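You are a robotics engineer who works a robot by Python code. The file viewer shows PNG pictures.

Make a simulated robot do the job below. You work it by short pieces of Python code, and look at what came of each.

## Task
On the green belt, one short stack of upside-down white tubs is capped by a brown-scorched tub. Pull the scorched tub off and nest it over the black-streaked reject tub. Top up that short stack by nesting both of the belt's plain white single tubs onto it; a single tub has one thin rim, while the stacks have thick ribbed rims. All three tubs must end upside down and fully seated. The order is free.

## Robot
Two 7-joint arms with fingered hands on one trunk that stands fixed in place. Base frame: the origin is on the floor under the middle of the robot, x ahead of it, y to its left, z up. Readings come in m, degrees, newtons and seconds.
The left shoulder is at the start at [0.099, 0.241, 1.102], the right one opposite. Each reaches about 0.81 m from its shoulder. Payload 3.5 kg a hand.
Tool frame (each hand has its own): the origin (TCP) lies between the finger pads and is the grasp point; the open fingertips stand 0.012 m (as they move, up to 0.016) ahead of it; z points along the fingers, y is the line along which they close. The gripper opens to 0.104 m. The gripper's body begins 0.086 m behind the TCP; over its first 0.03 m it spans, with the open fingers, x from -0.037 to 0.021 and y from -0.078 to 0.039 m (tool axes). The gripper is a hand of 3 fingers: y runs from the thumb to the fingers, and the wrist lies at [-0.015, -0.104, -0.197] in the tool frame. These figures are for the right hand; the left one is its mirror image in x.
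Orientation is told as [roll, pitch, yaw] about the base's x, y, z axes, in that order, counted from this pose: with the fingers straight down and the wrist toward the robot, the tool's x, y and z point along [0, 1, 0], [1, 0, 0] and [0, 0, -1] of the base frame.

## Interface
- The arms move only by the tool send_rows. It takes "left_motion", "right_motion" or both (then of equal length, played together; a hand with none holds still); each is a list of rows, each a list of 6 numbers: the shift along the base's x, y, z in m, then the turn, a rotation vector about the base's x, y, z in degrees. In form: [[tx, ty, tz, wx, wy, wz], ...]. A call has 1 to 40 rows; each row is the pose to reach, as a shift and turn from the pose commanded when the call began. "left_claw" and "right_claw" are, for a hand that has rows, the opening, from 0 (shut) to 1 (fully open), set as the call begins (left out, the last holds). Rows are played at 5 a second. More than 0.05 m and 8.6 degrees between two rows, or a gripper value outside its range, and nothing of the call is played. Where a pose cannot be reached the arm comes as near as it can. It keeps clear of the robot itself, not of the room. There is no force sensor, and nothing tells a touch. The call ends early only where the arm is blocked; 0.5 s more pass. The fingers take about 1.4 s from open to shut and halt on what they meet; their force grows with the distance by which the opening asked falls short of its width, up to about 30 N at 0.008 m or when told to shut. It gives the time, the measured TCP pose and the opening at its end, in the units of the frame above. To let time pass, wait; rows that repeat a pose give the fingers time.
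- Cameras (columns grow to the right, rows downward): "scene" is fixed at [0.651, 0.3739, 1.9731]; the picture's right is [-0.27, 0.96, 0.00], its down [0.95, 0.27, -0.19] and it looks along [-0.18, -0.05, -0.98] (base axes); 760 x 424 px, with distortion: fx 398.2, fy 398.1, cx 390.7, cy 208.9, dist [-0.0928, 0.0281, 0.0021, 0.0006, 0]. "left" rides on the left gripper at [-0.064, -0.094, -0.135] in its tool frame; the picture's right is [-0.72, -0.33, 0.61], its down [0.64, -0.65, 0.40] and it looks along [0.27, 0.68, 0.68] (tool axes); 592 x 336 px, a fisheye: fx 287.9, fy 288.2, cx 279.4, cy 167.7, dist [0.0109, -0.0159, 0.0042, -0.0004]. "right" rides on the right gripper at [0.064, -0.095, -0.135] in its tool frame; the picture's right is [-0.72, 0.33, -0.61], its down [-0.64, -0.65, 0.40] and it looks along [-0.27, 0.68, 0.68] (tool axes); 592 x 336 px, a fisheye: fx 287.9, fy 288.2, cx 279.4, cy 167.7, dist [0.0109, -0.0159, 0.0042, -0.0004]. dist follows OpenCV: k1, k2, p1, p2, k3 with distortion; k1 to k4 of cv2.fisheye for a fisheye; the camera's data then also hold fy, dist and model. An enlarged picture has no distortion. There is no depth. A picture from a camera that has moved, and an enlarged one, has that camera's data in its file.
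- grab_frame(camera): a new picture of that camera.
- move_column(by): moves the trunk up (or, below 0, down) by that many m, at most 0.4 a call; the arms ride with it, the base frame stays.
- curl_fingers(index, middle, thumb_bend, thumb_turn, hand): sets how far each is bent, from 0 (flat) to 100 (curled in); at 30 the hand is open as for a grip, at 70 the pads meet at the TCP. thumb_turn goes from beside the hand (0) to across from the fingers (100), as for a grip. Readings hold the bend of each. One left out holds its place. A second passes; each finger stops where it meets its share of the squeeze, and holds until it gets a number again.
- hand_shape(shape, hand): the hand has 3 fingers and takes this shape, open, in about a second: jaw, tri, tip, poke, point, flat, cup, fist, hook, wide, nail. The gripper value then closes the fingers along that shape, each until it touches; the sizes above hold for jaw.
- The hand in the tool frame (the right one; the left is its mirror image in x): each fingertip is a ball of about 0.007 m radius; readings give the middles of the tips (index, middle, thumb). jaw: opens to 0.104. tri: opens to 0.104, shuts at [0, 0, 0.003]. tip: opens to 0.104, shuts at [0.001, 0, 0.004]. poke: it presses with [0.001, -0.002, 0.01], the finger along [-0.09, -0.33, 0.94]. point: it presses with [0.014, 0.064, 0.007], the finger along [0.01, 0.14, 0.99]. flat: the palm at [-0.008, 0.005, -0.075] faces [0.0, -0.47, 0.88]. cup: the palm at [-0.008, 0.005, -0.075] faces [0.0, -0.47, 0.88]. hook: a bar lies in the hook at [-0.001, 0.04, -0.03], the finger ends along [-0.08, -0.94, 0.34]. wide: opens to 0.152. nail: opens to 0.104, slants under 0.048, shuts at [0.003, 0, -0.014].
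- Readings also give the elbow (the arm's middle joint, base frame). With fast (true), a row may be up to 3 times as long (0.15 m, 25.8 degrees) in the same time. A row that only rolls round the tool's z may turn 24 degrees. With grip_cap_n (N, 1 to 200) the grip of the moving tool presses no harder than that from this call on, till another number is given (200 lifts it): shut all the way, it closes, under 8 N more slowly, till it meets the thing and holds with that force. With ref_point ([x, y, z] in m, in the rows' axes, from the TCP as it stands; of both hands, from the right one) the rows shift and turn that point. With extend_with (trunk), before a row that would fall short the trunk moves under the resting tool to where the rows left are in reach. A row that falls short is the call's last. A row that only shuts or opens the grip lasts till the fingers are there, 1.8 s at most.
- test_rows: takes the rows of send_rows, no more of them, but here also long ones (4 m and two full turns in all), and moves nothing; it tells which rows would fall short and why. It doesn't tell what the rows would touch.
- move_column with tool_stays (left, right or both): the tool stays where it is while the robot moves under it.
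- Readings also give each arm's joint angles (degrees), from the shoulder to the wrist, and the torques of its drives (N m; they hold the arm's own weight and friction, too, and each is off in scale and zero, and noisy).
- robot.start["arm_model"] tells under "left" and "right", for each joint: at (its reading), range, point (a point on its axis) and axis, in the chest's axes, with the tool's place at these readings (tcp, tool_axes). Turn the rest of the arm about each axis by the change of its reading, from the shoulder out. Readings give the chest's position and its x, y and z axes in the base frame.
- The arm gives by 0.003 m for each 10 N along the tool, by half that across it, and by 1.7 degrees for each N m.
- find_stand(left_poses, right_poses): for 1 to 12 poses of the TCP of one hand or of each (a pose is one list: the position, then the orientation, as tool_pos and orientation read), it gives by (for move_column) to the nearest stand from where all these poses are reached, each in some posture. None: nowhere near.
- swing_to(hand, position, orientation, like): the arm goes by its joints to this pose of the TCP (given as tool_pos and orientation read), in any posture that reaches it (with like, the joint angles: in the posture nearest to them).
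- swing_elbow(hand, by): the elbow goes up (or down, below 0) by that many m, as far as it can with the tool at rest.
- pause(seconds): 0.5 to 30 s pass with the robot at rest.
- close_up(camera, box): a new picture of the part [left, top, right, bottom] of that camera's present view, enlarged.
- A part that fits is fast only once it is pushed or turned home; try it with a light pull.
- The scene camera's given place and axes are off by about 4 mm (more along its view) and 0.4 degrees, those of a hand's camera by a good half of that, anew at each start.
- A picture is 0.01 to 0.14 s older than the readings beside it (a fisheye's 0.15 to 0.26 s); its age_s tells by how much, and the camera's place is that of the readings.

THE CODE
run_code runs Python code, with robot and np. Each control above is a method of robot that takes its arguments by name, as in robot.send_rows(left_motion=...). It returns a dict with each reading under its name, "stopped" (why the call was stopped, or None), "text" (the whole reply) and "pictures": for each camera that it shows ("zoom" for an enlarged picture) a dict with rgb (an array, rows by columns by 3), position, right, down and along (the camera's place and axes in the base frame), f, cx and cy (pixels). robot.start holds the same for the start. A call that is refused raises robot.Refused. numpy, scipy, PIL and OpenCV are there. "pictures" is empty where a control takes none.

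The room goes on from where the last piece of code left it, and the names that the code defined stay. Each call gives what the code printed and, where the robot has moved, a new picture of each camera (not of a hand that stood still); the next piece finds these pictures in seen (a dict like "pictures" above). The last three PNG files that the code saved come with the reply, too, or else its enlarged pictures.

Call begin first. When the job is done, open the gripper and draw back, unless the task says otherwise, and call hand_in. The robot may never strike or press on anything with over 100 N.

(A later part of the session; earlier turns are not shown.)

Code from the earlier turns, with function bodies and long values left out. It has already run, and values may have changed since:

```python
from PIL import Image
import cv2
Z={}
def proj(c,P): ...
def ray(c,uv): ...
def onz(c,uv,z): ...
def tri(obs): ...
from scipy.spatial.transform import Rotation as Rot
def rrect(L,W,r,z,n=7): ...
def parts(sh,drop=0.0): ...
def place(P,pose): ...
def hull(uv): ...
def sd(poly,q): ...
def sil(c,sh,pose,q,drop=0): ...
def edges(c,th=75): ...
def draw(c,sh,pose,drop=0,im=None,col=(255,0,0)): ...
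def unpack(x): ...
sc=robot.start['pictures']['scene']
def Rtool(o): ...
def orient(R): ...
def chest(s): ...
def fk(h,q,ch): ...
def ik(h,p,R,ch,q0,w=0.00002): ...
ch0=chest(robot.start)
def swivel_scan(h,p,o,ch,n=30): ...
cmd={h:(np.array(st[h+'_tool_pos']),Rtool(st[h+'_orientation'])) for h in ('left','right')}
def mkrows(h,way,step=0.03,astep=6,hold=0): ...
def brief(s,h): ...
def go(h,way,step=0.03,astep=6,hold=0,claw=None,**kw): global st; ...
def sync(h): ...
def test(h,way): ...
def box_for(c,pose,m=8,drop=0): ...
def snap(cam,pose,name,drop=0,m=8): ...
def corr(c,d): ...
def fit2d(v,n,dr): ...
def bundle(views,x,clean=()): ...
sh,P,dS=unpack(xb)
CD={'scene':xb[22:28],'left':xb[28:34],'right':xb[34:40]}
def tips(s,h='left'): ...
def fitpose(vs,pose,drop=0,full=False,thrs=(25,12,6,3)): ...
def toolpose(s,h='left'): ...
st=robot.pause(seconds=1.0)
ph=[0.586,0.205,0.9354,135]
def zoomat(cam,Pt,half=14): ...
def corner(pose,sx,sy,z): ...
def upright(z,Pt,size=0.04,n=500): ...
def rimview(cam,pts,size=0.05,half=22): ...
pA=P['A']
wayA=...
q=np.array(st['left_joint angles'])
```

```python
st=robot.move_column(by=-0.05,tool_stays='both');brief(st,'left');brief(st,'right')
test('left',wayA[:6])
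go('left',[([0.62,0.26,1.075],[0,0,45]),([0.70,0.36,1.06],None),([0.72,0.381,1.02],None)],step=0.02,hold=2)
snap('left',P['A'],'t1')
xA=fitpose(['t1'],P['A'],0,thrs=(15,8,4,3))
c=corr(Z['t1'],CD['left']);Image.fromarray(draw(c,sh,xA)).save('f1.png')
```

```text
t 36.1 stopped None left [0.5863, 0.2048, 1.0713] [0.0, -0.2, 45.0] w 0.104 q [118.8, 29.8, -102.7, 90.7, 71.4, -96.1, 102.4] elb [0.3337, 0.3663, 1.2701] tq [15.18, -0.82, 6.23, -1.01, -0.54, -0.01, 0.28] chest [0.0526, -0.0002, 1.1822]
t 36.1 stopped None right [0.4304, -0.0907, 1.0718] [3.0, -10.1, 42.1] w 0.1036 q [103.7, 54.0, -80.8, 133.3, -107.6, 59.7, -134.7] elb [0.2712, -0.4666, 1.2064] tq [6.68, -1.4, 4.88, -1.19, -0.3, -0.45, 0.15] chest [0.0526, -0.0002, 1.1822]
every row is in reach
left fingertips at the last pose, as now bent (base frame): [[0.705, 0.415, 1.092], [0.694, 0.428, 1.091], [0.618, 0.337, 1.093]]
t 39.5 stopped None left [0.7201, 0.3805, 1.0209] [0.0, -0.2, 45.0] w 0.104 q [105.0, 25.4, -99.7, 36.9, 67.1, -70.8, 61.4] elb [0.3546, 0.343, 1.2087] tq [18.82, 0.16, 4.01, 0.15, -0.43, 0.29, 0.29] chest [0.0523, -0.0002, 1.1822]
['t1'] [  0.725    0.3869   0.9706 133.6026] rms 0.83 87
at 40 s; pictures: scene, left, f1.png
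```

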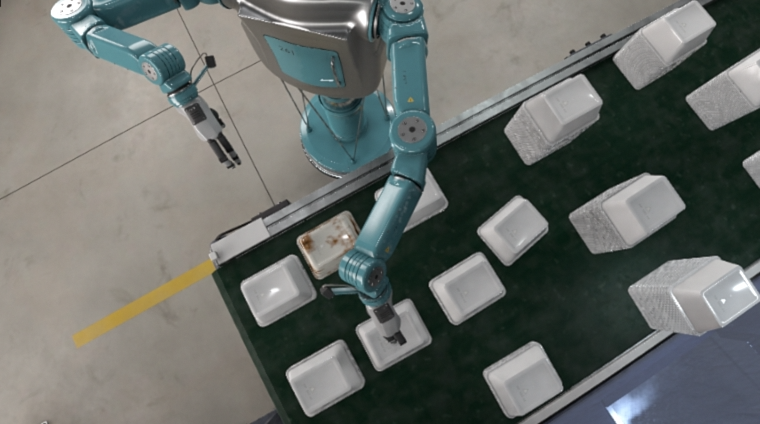

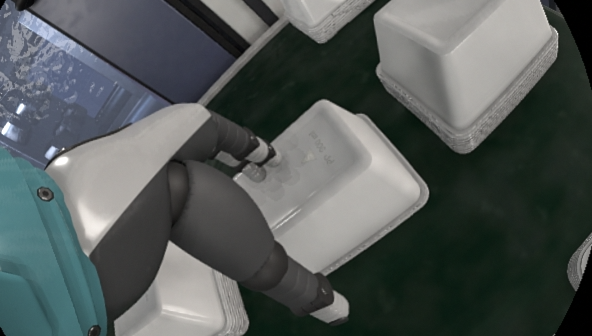

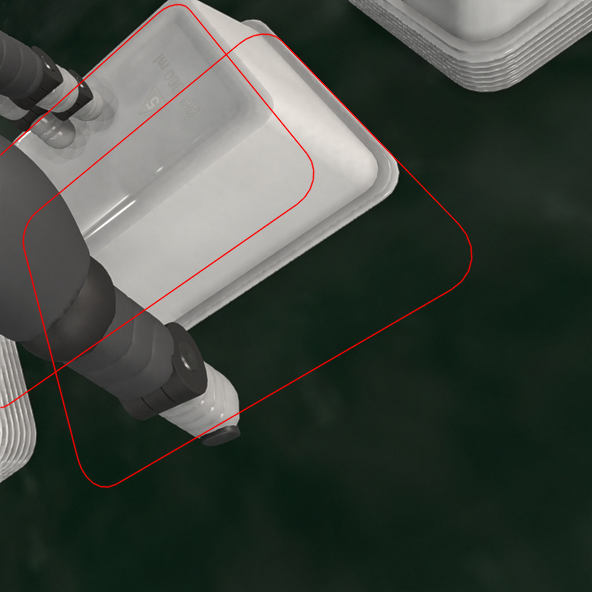

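```python
print(st['text'])
g=onz(corr(sc,CD['scene']),(393.5,335),0.935);print(g)
pg=[g[0],g[1],0.9309,135]
snap('scene',pg,'t2',0,m=20);snap('left',pg,'t1',0,m=20)
xA=fitpose(['t2'],pg,0,thrs=(25,15,8,4,3))
xA=fitpose(['t1','t2'],xA,0,full=True,thrs=(25,15,8,4,3))
Image.fromarray(draw(corr(Z['t1'],CD['left']),sh,xA)).save('f1.png')
Image.fromarray(draw(corr(Z['t2'],CD['scene']),sh,xA)).save('f2.png')
now=robot.grab_frame(camera='scene')['pictures']['scene']
Image.fromarray(np.clip(abs(now['rgb'].astype(int)-sc['rgb'])*2,0,255).astype(np.uint8)).save('f3.png')
```

```text
clock: 39.5
left_tool_pos: [0.7201, 0.3805, 1.0209]
left_orientation: [0.0, -0.2, 45.0]
left_width: 0.104
left_shape: jaw
left_bend: [30.0, 30.0, 30.0, 97.0]
left_fingertips: [[-0.0059, 0.0574, 0.0032], [0.0113, 0.0591, 0.0039], [0.0007, -0.059, 0.0024]]
left_joint angles: [105.0, 25.4, -99.7, 36.9, 67.1, -70.8, 61.4]
left_joint torques: [18.82, 0.16, 4.01, 0.15, -0.43, 0.29, 0.29]
left_elbow: [0.3546, 0.343, 1.2087]
right_tool_pos: [0.4302, -0.0907, 1.0716]
right_orientation: [3.0, -10.1, 42.1]
right_width: 0.1036
right_shape: jaw
right_bend: [30.0, 30.0, 30.0, 97.0]
right_fingertips: [[0.0064, 0.0581, 0.0032], [-0.011, 0.0583, 0.0035], [0.0001, -0.0597, 0.0018]]
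right_joint angles: [103.6, 53.9, -80.8, 133.3, -107.6, 59.6, -134.7]
right_joint torques: [6.92, -0.65, 5.08, -1.0, -0.28, -0.44, 0.11]
right_elbow: [0.272, -0.4676, 1.2065]
left joints allow a turn about the tool's z of: [60.0, -10.0]
trunk travel left (down, up): [-0.276, 0.478]
chest position: [0.0523, -0.0002, 1.1822]
chest axes: [[0.9893, 0.0, -0.146], [0.0, 1.0, 0.0], [0.146, 0.0, 0.9893]]
[0.7614 0.4158 0.935 ]
['t2'] [  0.7604   0.4157   0.9326 133.8307] rms 0.36 219
['t1', 't2'] [  0.7606   0.4163   0.9312 133.5923  -1.9415   1.1351] rms 0.64 429
at 40 s; pictures: f1.png, f2.png, f3.png
```

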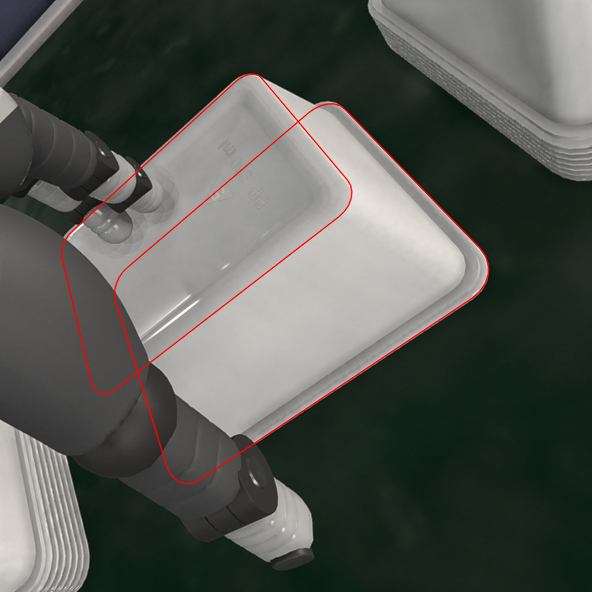

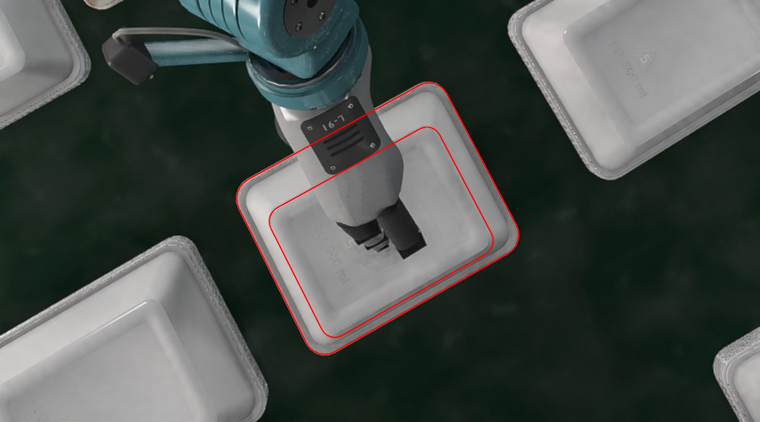

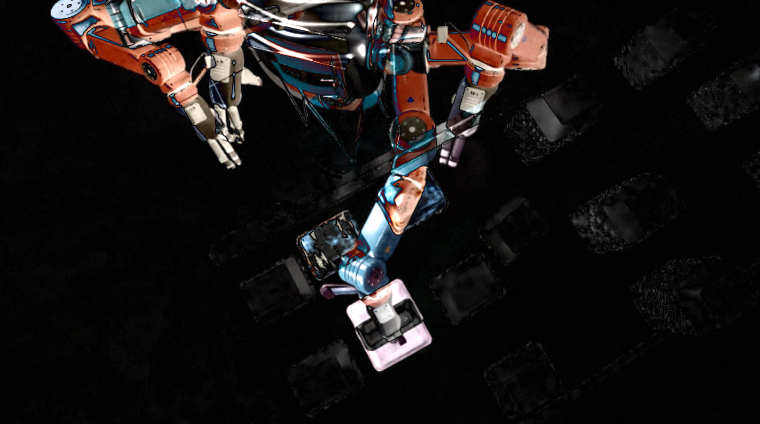

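```python
P['A']=[0.7605,0.416,0.9309,133.8]
go('left',[([0.712,0.378,1.06],None)],step=0.012,hold=1)
q=np.array(st['left_joint angles']);chn=chest(st)
def chest_at(z):
    zs=[1.1069,1.1822,1.2247];x=np.polyval(np.polyfit(zs,[0.0795,0.0524,0.0404],1),z);a=np.polyval(np.polyfit(zs,np.arcsin([0.2213,0.146,0.1126]),1),z)
    return np.array([x,0,z]),Rot.from_euler('y',a).as_matrix()
for cz in (1.18,1.13,1.08):
  for o in ([-20,0,43.8],[-20,-4,43.8],[-25,0,43.8]):
    for p in ([0.7605,0.416,0.98],[0.7605,0.416,1.03]):
        qq,e=ik('left',np.array(p),Rtool(o),chest_at(cz),q);print(cz,o,p,np.round(qq),round(e,4),fk('left',qq,chest_at(cz))[2][3])
for cz in (1.225,1.28):
  for o in ([-20,0,45],[-25,0,45]):
    for p in ([0.419,0.369,1.10],[0.419,0.369,1.0]):
        qq,e=ik('left',np.array(p),Rtool(o),chest_at(cz),np.array([122,74,-105,132,66,-100,97.]));print(cz,o,p,np.round(qq),round(e,4),fk('left',qq,chest_at(cz))[2][3])
```

```text
t 40.7 stopped None left [0.7128, 0.3771, 1.0595] [0.0, -0.3, 45.0] w 0.104 q [110.5, 26.5, -102.5, 40.2, 70.3, -74.3, 61.3] elb [0.3495, 0.3495, 1.2323] tq [18.14, -0.26, 4.57, -0.26, -0.39, 0.27, 0.27] chest [0.0522, -0.0001, 1.183]
1.18 [-20, 0, 43.8] [0.7605, 0.416, 0.98] [ 98.  29. -94.  27.  78. -48.  54.] 0.0 [0.3518 0.3618 1.1707]
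1.18 [-20, 0, 43.8] [0.7605, 0.416, 1.03] [103.  28. -93.  25.  79. -53.  52.] 0.0 [0.3524 0.3592 1.1952]
1.18 [-20, -4, 43.8] [0.7605, 0.416, 0.98] [ 99.  34. -98.  38.  71. -46.  65.] 0.0 [0.3406 0.3848 1.1726]
1.18 [-20, -4, 43.8] [0.7605, 0.416, 1.03] [104.  34. -97.  38.  73. -51.  62.] 0.0 [0.34   0.3848 1.1959]
1.18 [-25, 0, 43.8] [0.7605, 0.416, 0.98] [ 97.  34. -93.  34.  78. -45.  59.] 0.0 [0.3398 0.3862 1.1676]
1.18 [-25, 0, 43.8] [0.7605, 0.416, 1.03] [102.  34. -92.  34.  79. -50.  57.] 0.0 [0.3396 0.3861 1.1914]
1.13 [-20, 0, 43.8] [0.7605, 0.416, 0.98] [107.  37. -95.  42.  75. -55.  61.] 0.0 [0.349  0.3977 1.1479]
1.13 [-20, 0, 43.8] [0.7605, 0.416, 1.03] [112.  35. -94.  37.  77. -60.  57.] 0.0 [0.3519 0.3878 1.1705]
1.13 [-20, -4, 43.8] [0.7605, 0.416, 0.98] [107.  40. -97.  49.  69. -53.  68.] 0.0 [0.3403 0.4111 1.1479]
1.13 [-20, -4, 43.8] [0.7605, 0.416, 1.03] [112.  38. -96.  46.  71. -57.  64.] 0.0 [0.3419 0.4045 1.1697]
1.13 [-25, 0, 43.8] [0.7605, 0.416, 0.98] [106.  41. -94.  47.  75. -51.  65.] 0.0 [0.3381 0.4147 1.1431]
1.13 [-25, 0, 43.8] [0.7605, 0.416, 1.03] [111.  39. -93.  44.  77. -56.  61.] 0.0 [0.3405 0.4076 1.1651]
1.08 [-20, 0, 43.8] [0.7605, 0.416, 0.98] [115.  40. -94.  49.  74. -61.  63.] 0.0 [0.3517 0.4139 1.1204]
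1.08 [-20, 0, 43.8] [0.7605, 0.416, 1.03] [120.  37. -93.  42.  76. -66.  57.] 0.0 [0.3568 0.3985 1.1431]
1.08 [-20, -4, 43.8] [0.7605, 0.416, 0.98] [115.  43. -96.  55.  69. -59.  68.] 0.0 [0.3435 0.4252 1.1189]
1.08 [-20, -4, 43.8] [0.7605, 0.416, 1.03] [120.  40. -94.  50.  71. -64.  63.] 0.0 [0.3473 0.4135 1.1407]
1.08 [-25, 0, 43.8] [0.7605, 0.416, 0.98] [114.  44. -93.  53.  74. -58.  66.] 0.0 [0.341  0.4294 1.1143]
1.08 [-25, 0, 43.8] [0.7605, 0.416, 1.03] [119.  41. -91.  48.  76. -63.  61.] 0.0 [0.3459 0.417  1.1364]
1.225 [-20, 0, 45] [0.419, 0.369, 1.1] [ 124.   90. -103.  138.   62.  -84.  100.] 0.0 [0.0873 0.5421 1.2299]
1.225 [-20, 0, 45] [0.419, 0.369, 1.0] [ 112.   91. -116.  139.   41.  -71.  110.] 0.0 [0.0846 0.5424 1.2168]
1.225 [-25, 0, 45] [0.419, 0.369, 1.1] [ 124.   94. -104.  140.   60.  -79.  101.] 0.0 [0.0683 0.5433 1.2196]
1.225 [-25, 0, 45] [0.419, 0.369, 1.0] [ 112.   94. -118.  140.   38.  -66.  111.] 0.0 [0.065  0.5432 1.2105]
1.28 [-20, 0, 45] [0.419, 0.369, 1.1] [ 115.   88. -111.  136.   51.  -76.  105.] 0.0 [0.08   0.5409 1.2829]
1.28 [-20, 0, 45] [0.419, 0.369, 1.0] [ 101.   84. -121.  132.   31.  -64.  119.] 0.0 [0.0982 0.5379 1.2715]
1.28 [-25, 0, 45] [0.419, 0.369, 1.1] [ 115.   92. -113.  137.   49.  -70.  106.] 0.0 [0.0613 0.5428 1.2749]
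1.28 [-25, 0, 45] [0.419, 0.369, 1.0] [ 101.   87. -123.  133.   26.  -59.  122.] 0.0 [0.0819 0.5405 1.2687]
at 41 s; pictures: scene, left
```

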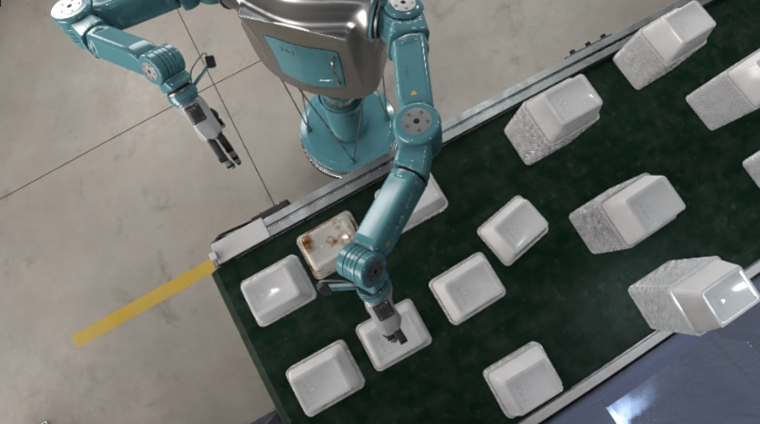

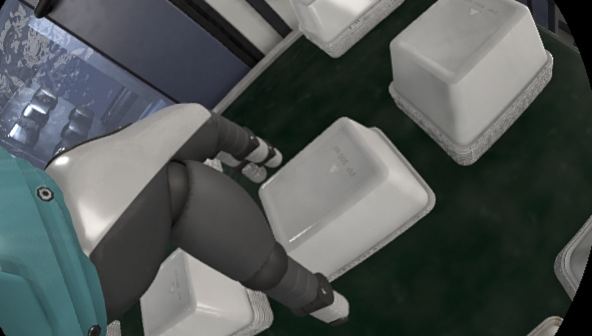

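```python
st=robot.move_column(by=-0.055,tool_stays='both');brief(st,'left');brief(st,'right')
oA=[-18,0,43.8]
test('left',[([0.712,0.378,1.06],oA),([0.7605,0.416,1.04],None),([0.7605,0.416,0.978],None),([0.755,0.414,1.04],None),([0.72,0.40,1.095],None),([0.60,0.38,1.10],None)])
go('left',[([0.712,0.378,1.06],oA),([0.745,0.405,1.055],None),([0.7605,0.416,1.035],None)],step=0.012,astep=4,hold=2)
snap('left',P['A'],'t1',m=15)
xA=fitpose(['t1'],P['A'],0,thrs=(15,8,4,3))
c=corr(Z['t1'],CD['left']);Image.fromarray(draw(c,sh,xA)).save('f1.png')
```

```text
t 42.3 stopped None left [0.7123, 0.3788, 1.0604] [0.0, -0.3, 45.0] w 0.104 q [119.8, 29.1, -101.7, 45.3, 71.0, -80.5, 60.6] elb [0.3556, 0.3602, 1.2049] tq [17.02, -1.64, 4.61, -0.56, -0.38, 0.41, 0.26] chest [0.0712, 0.0011, 1.128]
t 42.3 stopped None right [0.4296, -0.0903, 1.0715] [3.0, -10.1, 42.1] w 0.1036 q [113.2, 53.1, -74.2, 133.1, -97.0, 65.9, -134.6] elb [0.2878, -0.4635, 1.1704] tq [6.91, -0.75, 4.37, -1.8, -0.33, -0.48, 0.13] chest [0.0712, 0.0011, 1.128]
every row is in reach
left fingertips at the last pose, as now bent (base frame): [[0.647, 0.416, 1.099], [0.636, 0.428, 1.093], [0.558, 0.339, 1.098]]
t 45.2 stopped None left [0.7605, 0.4155, 1.036] [-17.7, 0.0, 43.8] w 0.104 q [112.1, 31.7, -92.5, 33.1, 75.5, -62.1, 54.0] elb [0.3582, 0.3758, 1.1748] tq [17.55, -0.42, 3.95, 0.8, -0.22, 0.61, 0.27] chest [0.0711, 0.0011, 1.128]
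['t1'] [  0.7628   0.4163   0.9308 133.8275] rms 0.47 340
at 45 s; pictures: scene, left, f1.png
```

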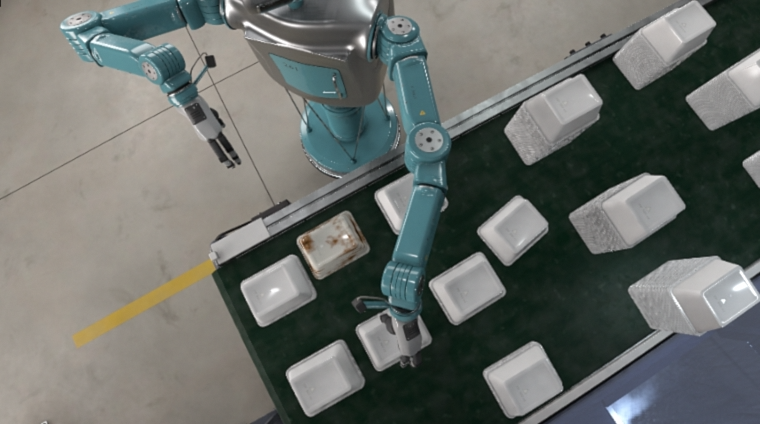

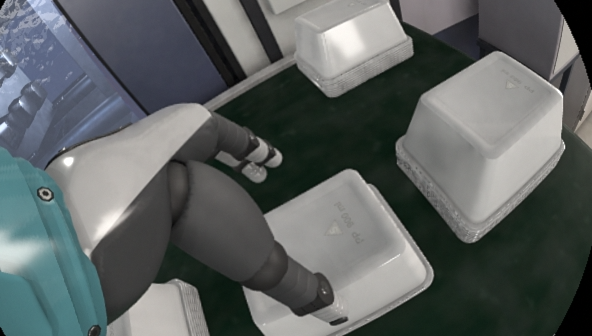

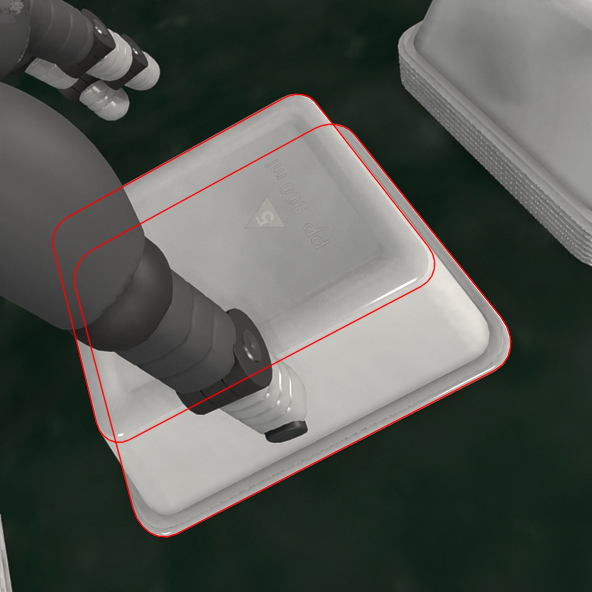

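```python
go('left',[([0.761,0.4172,1.010],None)],step=0.007,hold=1)
snap('left',xA,'t1',m=15)
x1=fitpose(['t1'],xA,0,thrs=(15,8,4,3))
if np.linalg.norm(x1[:3]-xA[:3])<0.004:
    go('left',[([0.761,0.4172,0.979],None)],step=0.006,hold=2);print(tips(st))
    snap('left',xA,'t1',m=15)
    x1=fitpose(['t1'],xA,0,thrs=(15,8,4,3))
c=corr(Z['t1'],CD['left']);Image.fromarray(draw(c,sh,x1)).save('f1.png')
```

```text
t 46.4 stopped None left [0.76, 0.4179, 1.0092] [-17.7, 0.0, 43.9] w 0.104 q [109.4, 33.4, -92.5, 36.0, 74.2, -60.0, 56.4] elb [0.3579, 0.3834, 1.1596] tq [17.6, -0.3, 4.67, 0.72, -0.1, 0.63, 0.2] chest [0.0712, 0.0012, 1.1279]
['t1'] [  0.7615   0.4175   0.9294 133.8313] rms 0.44 337
t 48.1 stopped None left [0.7609, 0.4184, 0.9783] [-17.7, 0.0, 43.9] w 0.104 q [106.2, 34.6, -92.3, 38.3, 72.7, -57.3, 58.7] elb [0.3536, 0.3883, 1.1431] tq [18.14, -0.08, 4.65, 0.54, -0.14, 0.53, 0.24] chest [0.0711, 0.001, 1.128]
[[0.8068 0.4535 0.977 ]
 [0.7968 0.4663 0.9711]
 [0.7184 0.3774 0.9758]]
['t1'] [  0.7618   0.4157   0.9301 133.9233] rms 0.46 319
at 48 s; pictures: scene, left, f1.png
```

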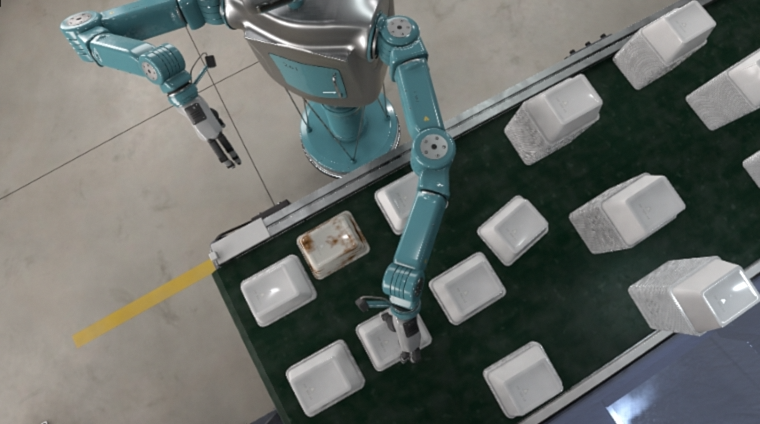

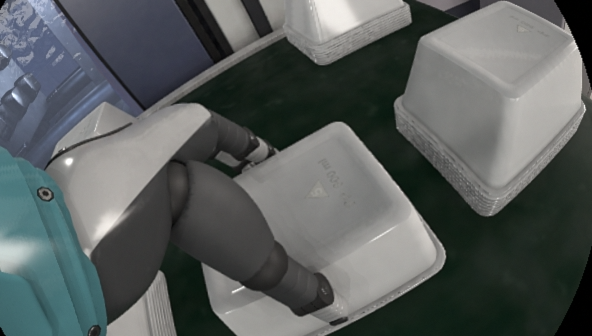

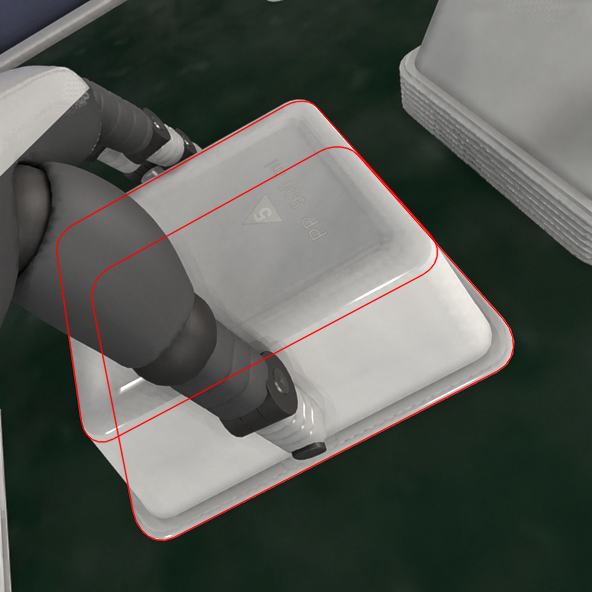

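```python
go('left',[(cmd['left'][0],None)],hold=5,claw=0.0,grip_cap_n=5);print(tips(st))
gA=cmd['left'][0].copy()
go('left',[(gA+[0,0,0.02],None)],step=0.005,hold=2)
ph=x1+[0,0,0.02,0]
snap('left',ph,'t1',m=15);snap('scene',ph,'t2',m=15)
xh=fitpose(['t1','t2'],ph,0,full=True,thrs=(15,8,4,3))
c=corr(Z['t1'],CD['left']);Image.fromarray(draw(c,sh,xh)).save('f1.png')
```

```text
t 49.7 stopped None left [0.7618, 0.4177, 0.9803] [-17.7, 0.0, 43.8] w 0.0899 q [106.3, 34.6, -92.3, 38.3, 72.7, -57.3, 58.5] elb [0.3536, 0.3883, 1.1431] tq [16.76, 0.2, 4.44, 0.43, -0.18, 0.48, 0.23] chest [0.071, 0.001, 1.128]
[[0.8031 0.4473 0.9783]
 [0.7927 0.4605 0.9726]
 [0.7242 0.3807 0.9778]]
t 51.0 stopped None left [0.7616, 0.4178, 0.9994] [-17.8, 0.0, 43.8] w 0.0868 q [108.0, 33.8, -91.4, 36.7, 72.9, -59.3, 57.0] elb [0.3573, 0.3828, 1.157] tq [17.6, -0.63, 4.45, 0.72, -0.19, 0.65, 0.26] chest [0.0712, 0.0012, 1.1279]
['t1', 't2'] [  0.7613   0.416    0.9457 133.598   -5.426    8.5976] rms 1.31 411
at 51 s; pictures: scene, left, f1.png
```

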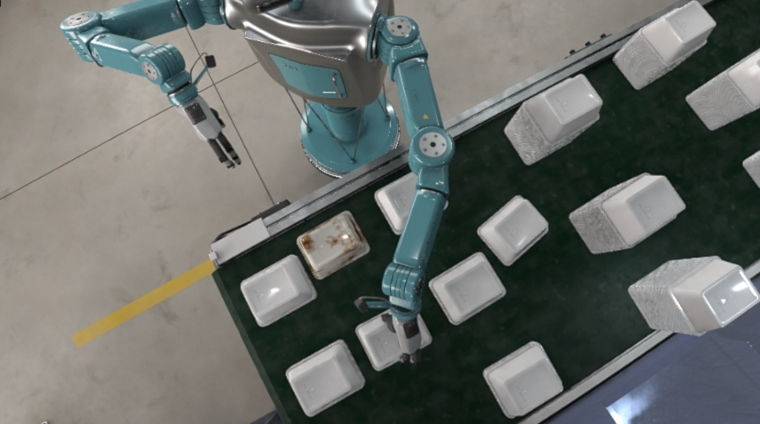

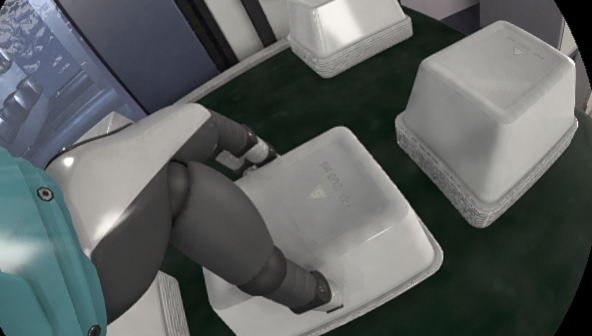

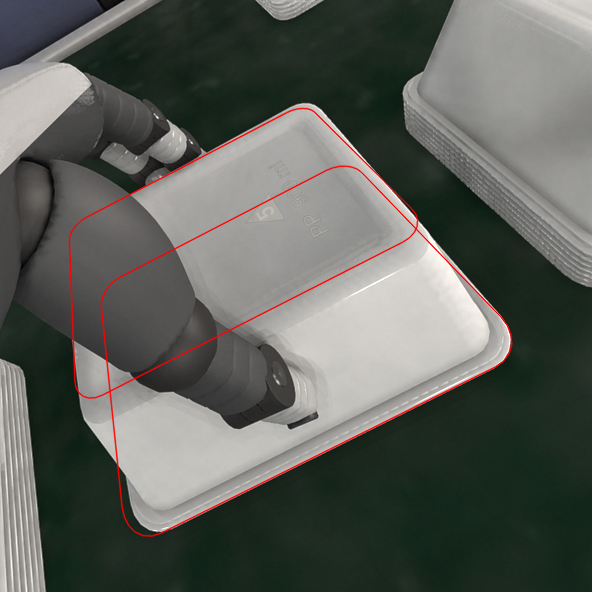

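```python
go('left',[([0.758,0.416,1.04],None),([0.735,0.405,1.085],None),([0.70,0.395,1.105],None),([0.58,0.375,1.11],None)],step=0.012,hold=1)
st=robot.move_column(by=0.13,tool_stays='both');brief(st,'left');brief(st,'right')
test('left',[([0.419,0.369,1.11],[-18,0,45]),([0.419,0.369,1.0],None)])
```

```text
t 56.2 stopped None left [0.5802, 0.376, 1.1093] [-18.2, 0.0, 43.7] w 0.091 q [131.5, 64.1, -96.0, 100.5, 72.7, -85.7, 84.2] elb [0.2311, 0.4994, 1.197] tq [12.04, -3.85, 7.01, -0.67, -0.36, 0.32, 0.21] chest [0.0722, 0.0, 1.1264]
t 58.7 stopped None left [0.5805, 0.376, 1.1088] [-18.0, 0.1, 44.0] w 0.0894 q [112.3, 63.0, -104.8, 99.7, 61.8, -68.7, 92.8] elb [0.2128, 0.4948, 1.2905] tq [13.35, -1.54, 7.47, 0.2, -0.37, 0.23, 0.2] chest [0.0344, -0.0002, 1.2537]
t 58.7 stopped None right [0.4307, -0.0902, 1.0705] [3.0, -10.1, 42.1] w 0.1036 q [91.6, 53.5, -87.2, 130.7, -120.8, 52.6, -134.4] elb [0.2543, -0.4643, 1.2408] tq [7.43, 0.54, 5.15, 0.37, -0.11, -0.33, 0.18] chest [0.0344, -0.0002, 1.2537]
every row is in reach
left fingertips at the last pose, as now bent (base frame): [[0.459, 0.4, 0.998], [0.448, 0.412, 0.993], [0.383, 0.331, 0.997]]
at 59 s; pictures: scene, left
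```

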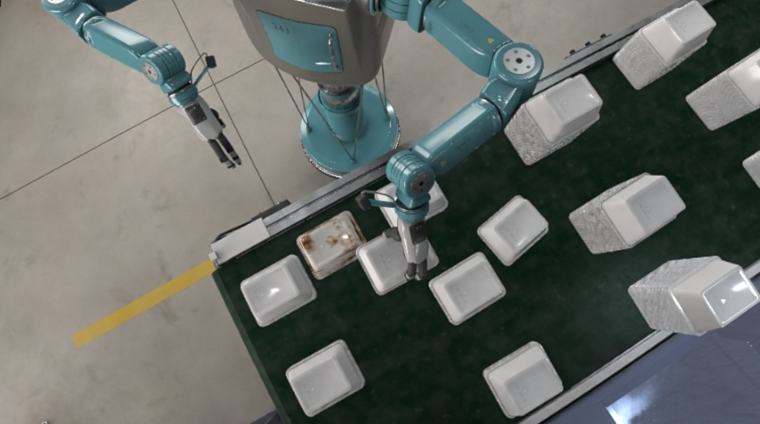

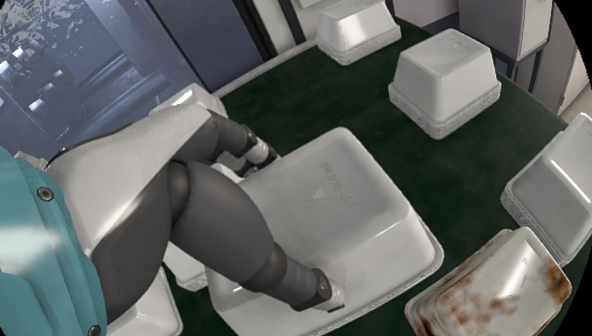

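```python
go('right',[([0.41,-0.03,1.09],[6,-12.7,64.5])],hold=2)
pS=[0.4192,0.3689,0.9309+0.0234,135]
snap('right',pS,'t2',0.0234,m=12);snap('scene',pS,'t1',0.0234,m=12)
xS=fitpose(['t1','t2'],pS,0.0234,thrs=(8,4,3))
Image.fromarray(draw(corr(Z['t2'],CD['right']),sh,xS,0.0234)).save('f1.png')
go('left',[([0.4192,0.3692,1.10],[-18,0,45])],step=0.015,hold=2)
ph=[0.4192,0.3692,1.047,135]
snap('right',ph,'t2',0.115,m=10);snap('left',ph,'t3',0.115)
Image.fromarray(np.hstack([draw(corr(Z[v],CD[Z[v]['cam']]),sh,pS,0.0234,im=draw(corr(Z[v],CD[Z[v]['cam']]),sh,ph),col=(0,255,255)) for v in ('t2','t3')])).save('f2.png')
```

```text
t 59.9 stopped None right [0.4098, -0.0301, 1.0928] [6.0, -12.9, 64.4] w 0.1036 q [94.3, 46.3, -87.4, 121.7, -95.0, 42.0, -165.3] elb [0.2832, -0.436, 1.2492] tq [7.82, 0.01, 5.54, 0.0, 0.01, -0.75, 0.23] chest [0.0339, -0.0002, 1.2541]
['t1', 't2'] [  0.4182   0.3687   0.9531 134.3561] rms 1.42 276
t 62.7 stopped None left [0.4197, 0.3694, 1.0997] [-18.0, 0.2, 45.0] w 0.0891 q [111.5, 88.1, -100.6, 137.3, 56.0, -81.1, 102.3] elb [0.0902, 0.5393, 1.2629] tq [7.73, -2.52, 6.37, 0.04, -0.45, 0.18, 0.2] chest [0.0326, -0.0008, 1.2591]
at 63 s; pictures: scene, right, left, f1.png, f2.png
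```

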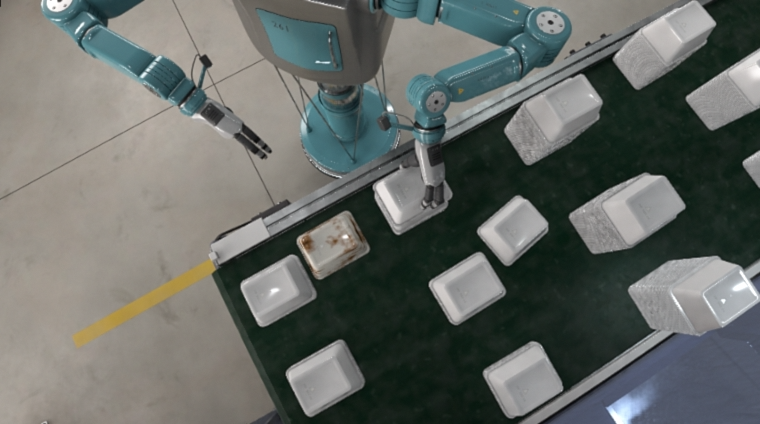

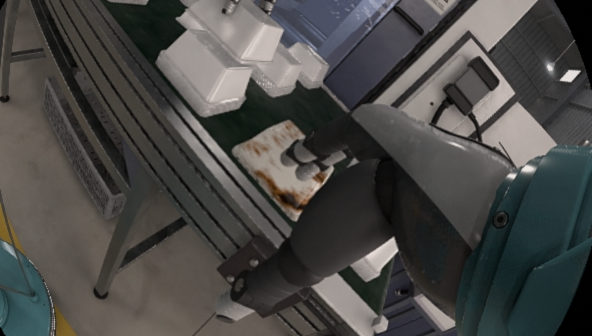

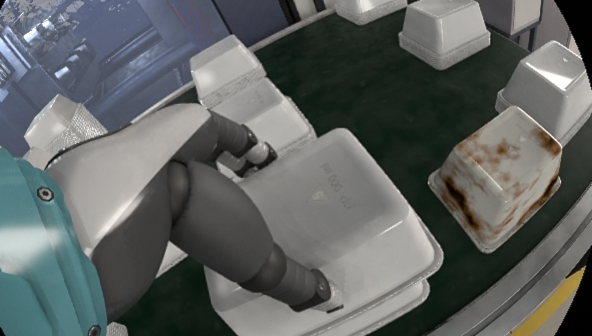

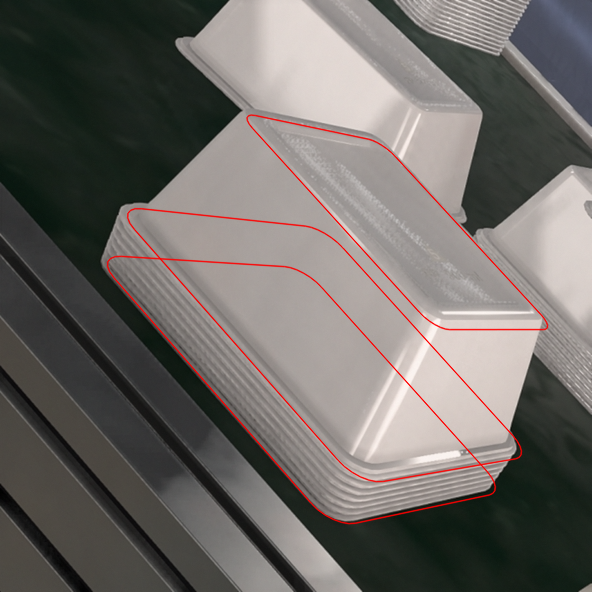

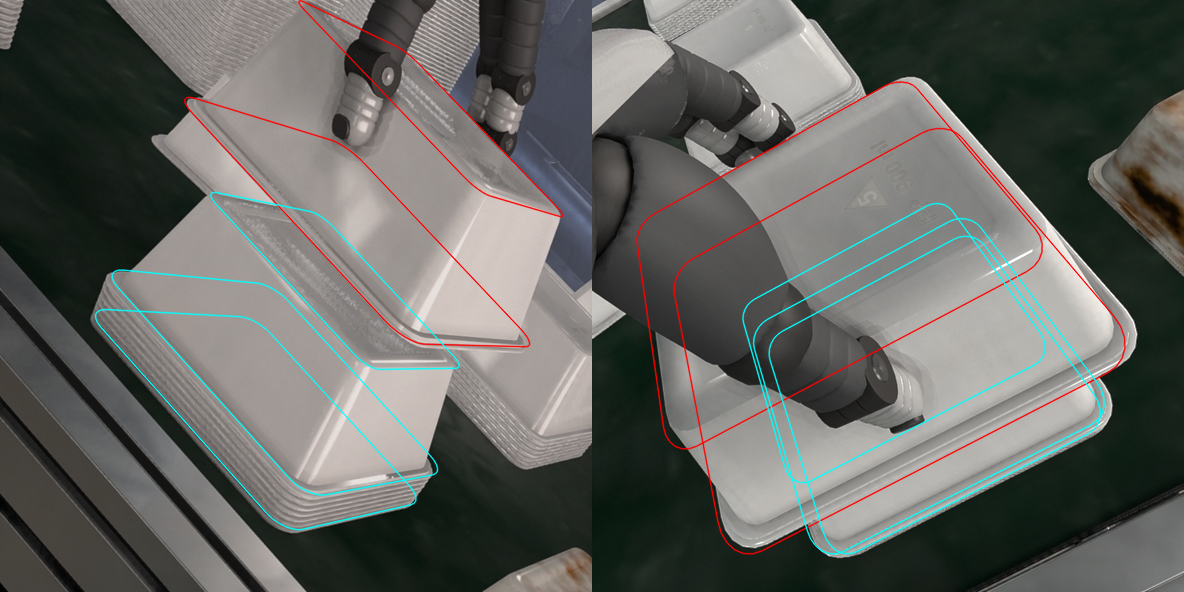

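```python
go('left',[([0.4185,0.3695,1.05],None)],step=0.01)
go('left',[([0.4185,0.3695,1.016],None)],step=0.006,hold=2)
ph=[0.419,0.369,0.964,135]
snap('right',ph,'t2',0.033,m=10);snap('left',ph,'t3',0.033)
Image.fromarray(np.hstack([Z[v]['rgb'] for v in ('t2','t3')])).save('f2.png')
```

```text
t 64.2 stopped None left [0.4177, 0.3686, 1.0493] [-17.9, 0.1, 44.9] w 0.0891 q [104.1, 88.4, -105.2, 137.8, 45.8, -75.1, 107.4] elb [0.0873, 0.5407, 1.2551] tq [7.06, -0.73, 6.3, 1.15, -0.56, 0.18, 0.27] chest [0.0324, -0.0008, 1.2591]
t 65.9 stopped None left [0.4188, 0.3702, 1.0149] [-18.1, 0.0, 45.0] w 0.0851 q [99.1, 87.3, -108.2, 136.5, 38.8, -71.2, 111.6] elb [0.0943, 0.5421, 1.25] tq [6.78, -0.51, 5.87, 1.54, -0.3, 0.16, 0.19] chest [0.0324, -0.0008, 1.2591]
at 66 s; pictures: scene, left, f2.png
```

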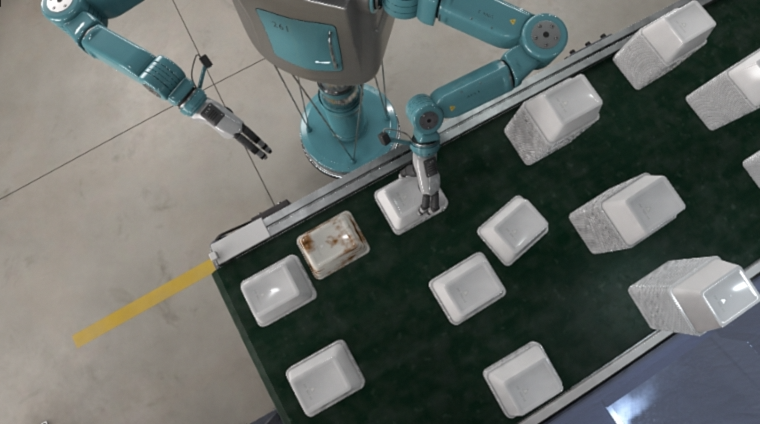

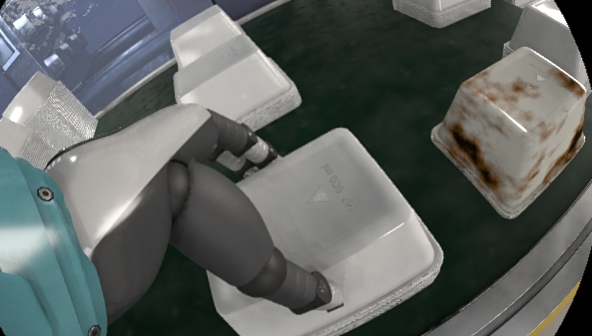

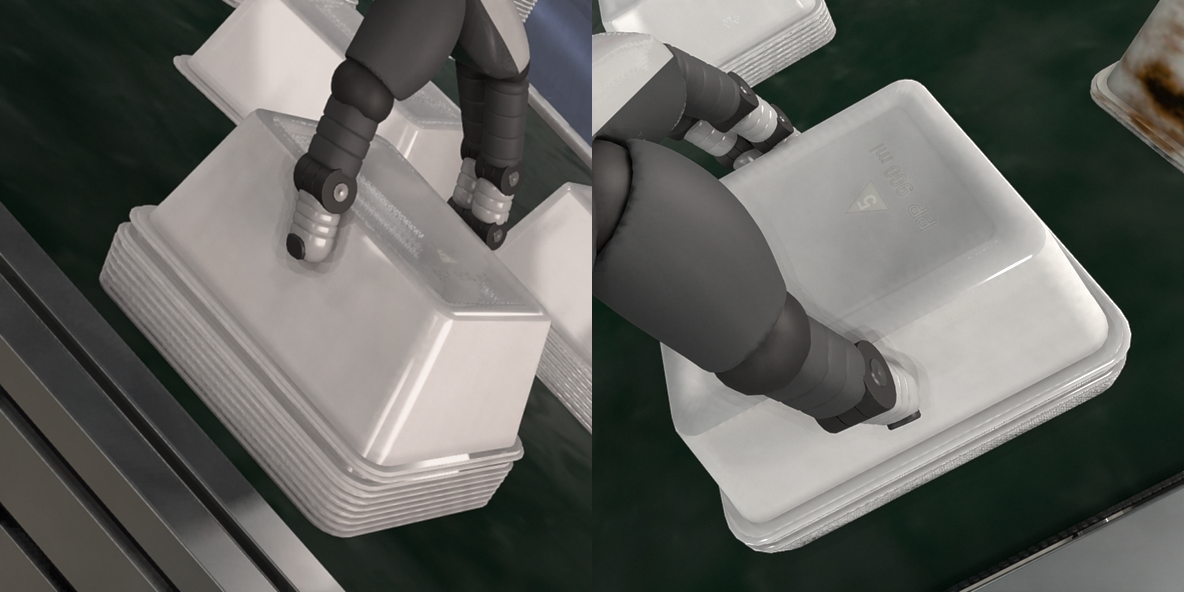

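```python
go('left',[([0.4185,0.3695,1.013],None)],step=0.003,hold=1)
go('left',[(cmd['left'][0],None)],hold=4,claw=1.0)
go('left',[([0.4185,0.3695,1.06],None),([0.4185,0.3695,1.11],[0,0,45])],step=0.012,astep=4,hold=1)
Image.fromarray(rimview('right',[corner(P['S'],1,1,0.95),corner(P['S'],-1,1,0.95),corner(P['S'],-1,-1,0.95)],half=18)).save('f1.png')
```

```text
t 66.4 stopped None left [0.4181, 0.3711, 1.0128] [-18.0, 0.0, 45.0] w 0.0846 q [98.7, 87.2, -108.5, 136.3, 38.2, -70.9, 112.0] elb [0.0942, 0.5388, 1.2498] tq [6.47, -0.86, 5.62, 1.4, -0.24, 0.24, 0.23] chest [0.0323, -0.0007, 1.2591]
t 72.4 stopped None left [0.418, 0.3707, 1.0125] [-18.0, 0.1, 45.0] w 0.0951 q [98.7, 87.2, -108.5, 136.3, 38.3, -70.9, 112.0] elb [0.0942, 0.5388, 1.2498] tq [7.21, -0.34, 6.16, 1.31, -0.5, 0.11, 0.24] chest [0.0324, -0.0008, 1.2591]
t 74.8 stopped None left [0.4181, 0.3696, 1.1117] [-0.2, 0.1, 45.0] w 0.0951 q [110.1, 74.4, -95.4, 130.9, 62.2, -100.2, 96.9] elb [0.1583, 0.5253, 1.2819] tq [9.23, -2.15, 6.26, 0.09, -0.53, -0.02, 0.29] chest [0.0323, -0.0007, 1.2591]
at 76 s; pictures: scene, left, f1.png
```

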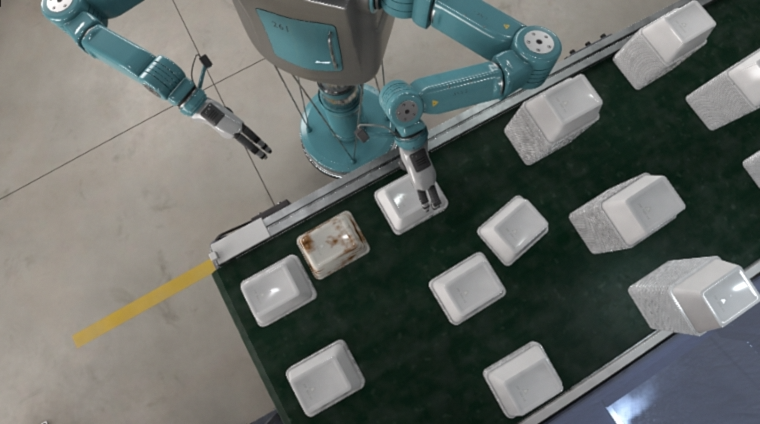

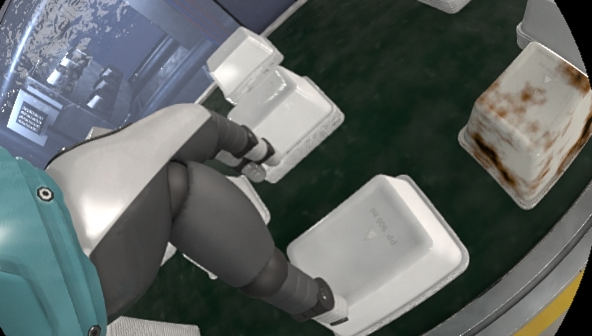

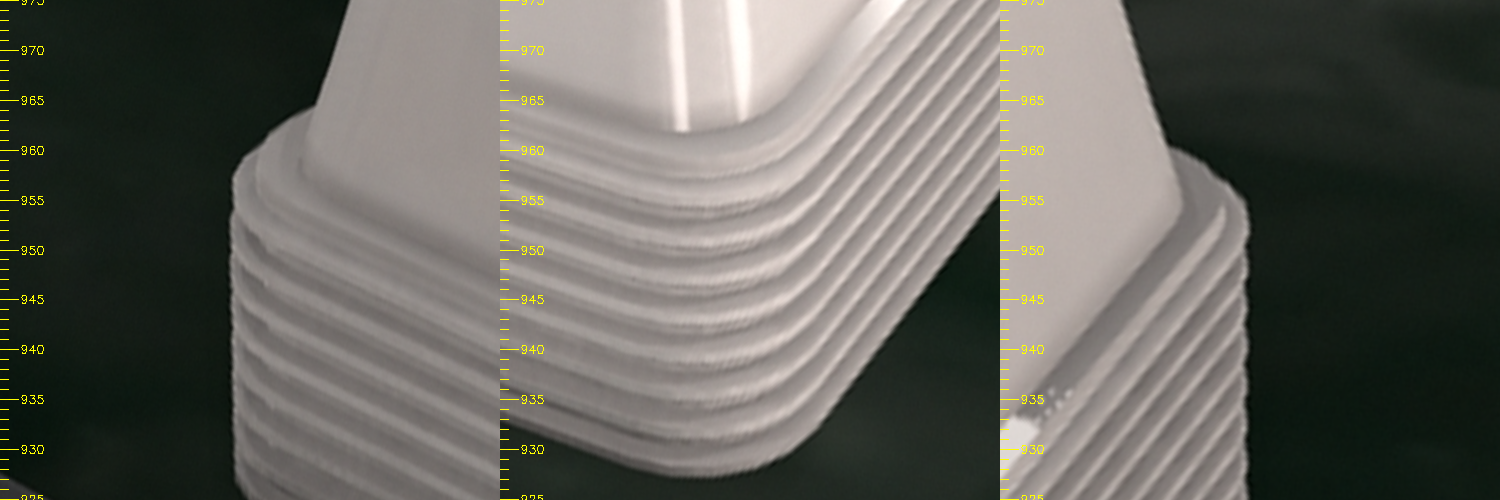

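```python
print(st['text'])
go('left',[(cmd['left'][0],None)],hold=4,claw=1.0,grip_cap_n=20);print(st['left_bend'],st['left_fingertips'])
test('left',[([0.421,0.649,1.09],[0,0,55]),([0.421,0.649,0.979],None),([0.421,0.649,1.11],None),([0.419,0.369,1.11],[0,0,45])])
q=np.array(st['left_joint angles'])
for p,o in [([0.42,0.45,1.11],[0,0,48]),([0.42,0.55,1.10],[0,0,52]),([0.421,0.649,1.09],[0,0,55]),([0.421,0.649,0.979],[0,0,55])]:
    q,e=ik('left',np.array(p),Rtool(o),chest(st),q);print(p,np.round(q),round(e,4),fk('left',q,chest(st))[2][[3,5]])
```

```text
clock: 74.8
left_tool_pos: [0.4181, 0.3696, 1.1117]
left_orientation: [-0.2, 0.1, 45.0]
left_width: 0.0951
left_shape: jaw
left_bend: [30.0, 30.0, 35.0, 97.0]
left_fingertips: [[-0.0056, 0.0587, 0.0035], [0.011, 0.059, 0.0044], [0.0004, -0.0593, 0.0008]]
left_joint angles: [110.1, 74.4, -95.4, 130.9, 62.2, -100.2, 96.9]
left_joint torques: [9.23, -2.15, 6.26, 0.09, -0.53, -0.02, 0.29]
left_elbow: [0.1583, 0.5253, 1.2819]
right_tool_pos: [0.4095, -0.0302, 1.0929]
right_orientation: [5.9, -12.8, 64.3]
right_width: 0.1036
right_shape: jaw
right_bend: [30.0, 30.0, 30.0, 97.0]
right_fingertips: [[0.0064, 0.0581, 0.0032], [-0.011, 0.0583, 0.0035], [0.0001, -0.0597, 0.0018]]
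right_joint angles: [93.5, 46.3, -87.8, 121.5, -95.7, 41.5, -165.4]
right_joint torques: [7.82, -0.31, 5.13, -0.3, 0.12, -0.65, 0.16]
right_elbow: [0.28, -0.4389, 1.2538]
left joints allow a turn about the tool's z of: [250.0, -90.0]
trunk travel left (down, up): [-0.354, 0.401]
chest position: [0.0323, -0.0007, 1.2591]
chest axes: [[0.9961, 0.0, -0.0884], [0.0, 1.0, -0.0001], [0.0884, 0.0001, 0.9961]]
t 79.1 stopped None left [0.4183, 0.3695, 1.1115] [-0.3, 0.0, 45.0] w 0.0951 q [110.1, 74.4, -95.4, 130.9, 62.1, -100.1, 97.0] elb [0.1583, 0.5253, 1.2819] tq [9.3, -1.73, 6.31, 0.04, -0.49, -0.02, 0.26] chest [0.0324, -0.0008, 1.2591]
[30.0, 30.0, 35.0, 97.0] [[-0.0056, 0.0587, 0.0035], [0.011, 0.059, 0.0044], [0.0004, -0.0593, 0.0008]]
every row is in reach
left fingertips at the last pose, as now bent (base frame): [[0.465, 0.407, 1.107], [0.453, 0.419, 1.106], [0.377, 0.328, 1.109]]
[0.42, 0.45, 1.11] [110.  84. -96. 124.  59. -94.  84.] 0.0 [[0.1085 0.5372 1.2697]
 [0.3387 0.3825 1.3073]]
[0.42, 0.55, 1.1] [109.  91. -96. 111.  58. -85.  71.] 0.0 [[0.0741 0.5419 1.2596]
 [0.3436 0.477  1.2973]]
[0.421, 0.649, 1.09] [109.  92. -97.  91.  59. -75.  57.] 0.0 [[0.0719 0.542  1.2582]
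 [0.3486 0.5721 1.2872]]
[0.421, 0.649, 0.979] [  98.   90. -108.   89.   54.  -57.   70.] 0.0 [[0.0803 0.5413 1.2498]
 [0.3486 0.5721 1.1763]]
at 79 s; pictures: scene
```

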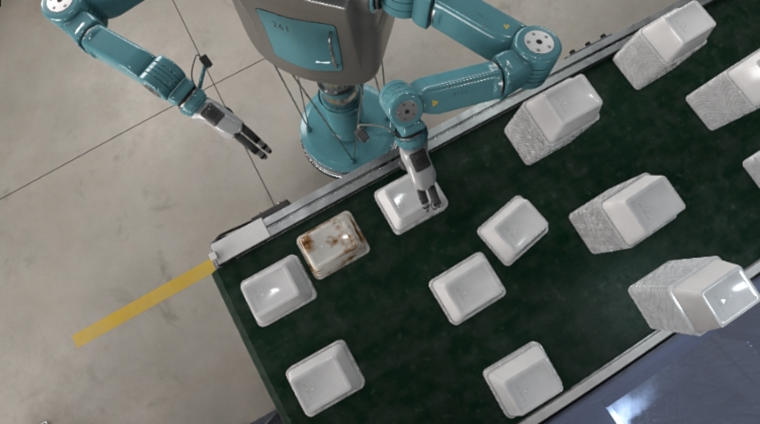

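```python
st=robot.curl_fingers(thumb_bend=15,hand='left');print(st['left_bend'],st['left_width'],st['left_fingertips'])
st=robot.hand_shape(shape='jaw',hand='left');print(st['left_bend'],st['left_width'],st['left_fingertips'],st['clock'])
robot.close_up(camera='left',box=[150,90,400,336]);
```

```text
[30.0, 30.0, 0.0, 97.0] 0.1149 [[-0.0056, 0.0587, 0.0035], [0.011, 0.059, 0.0044], [0.0012, -0.0714, -0.0044]]
[30.0, 30.0, 34.0, 97.0] 0.0963 [[-0.0056, 0.0587, 0.0035], [0.011, 0.059, 0.0044], [0.0, -0.0591, 0.0021]] 83.1
at 83 s; pictures: scene, left, 238_zoom.png
```

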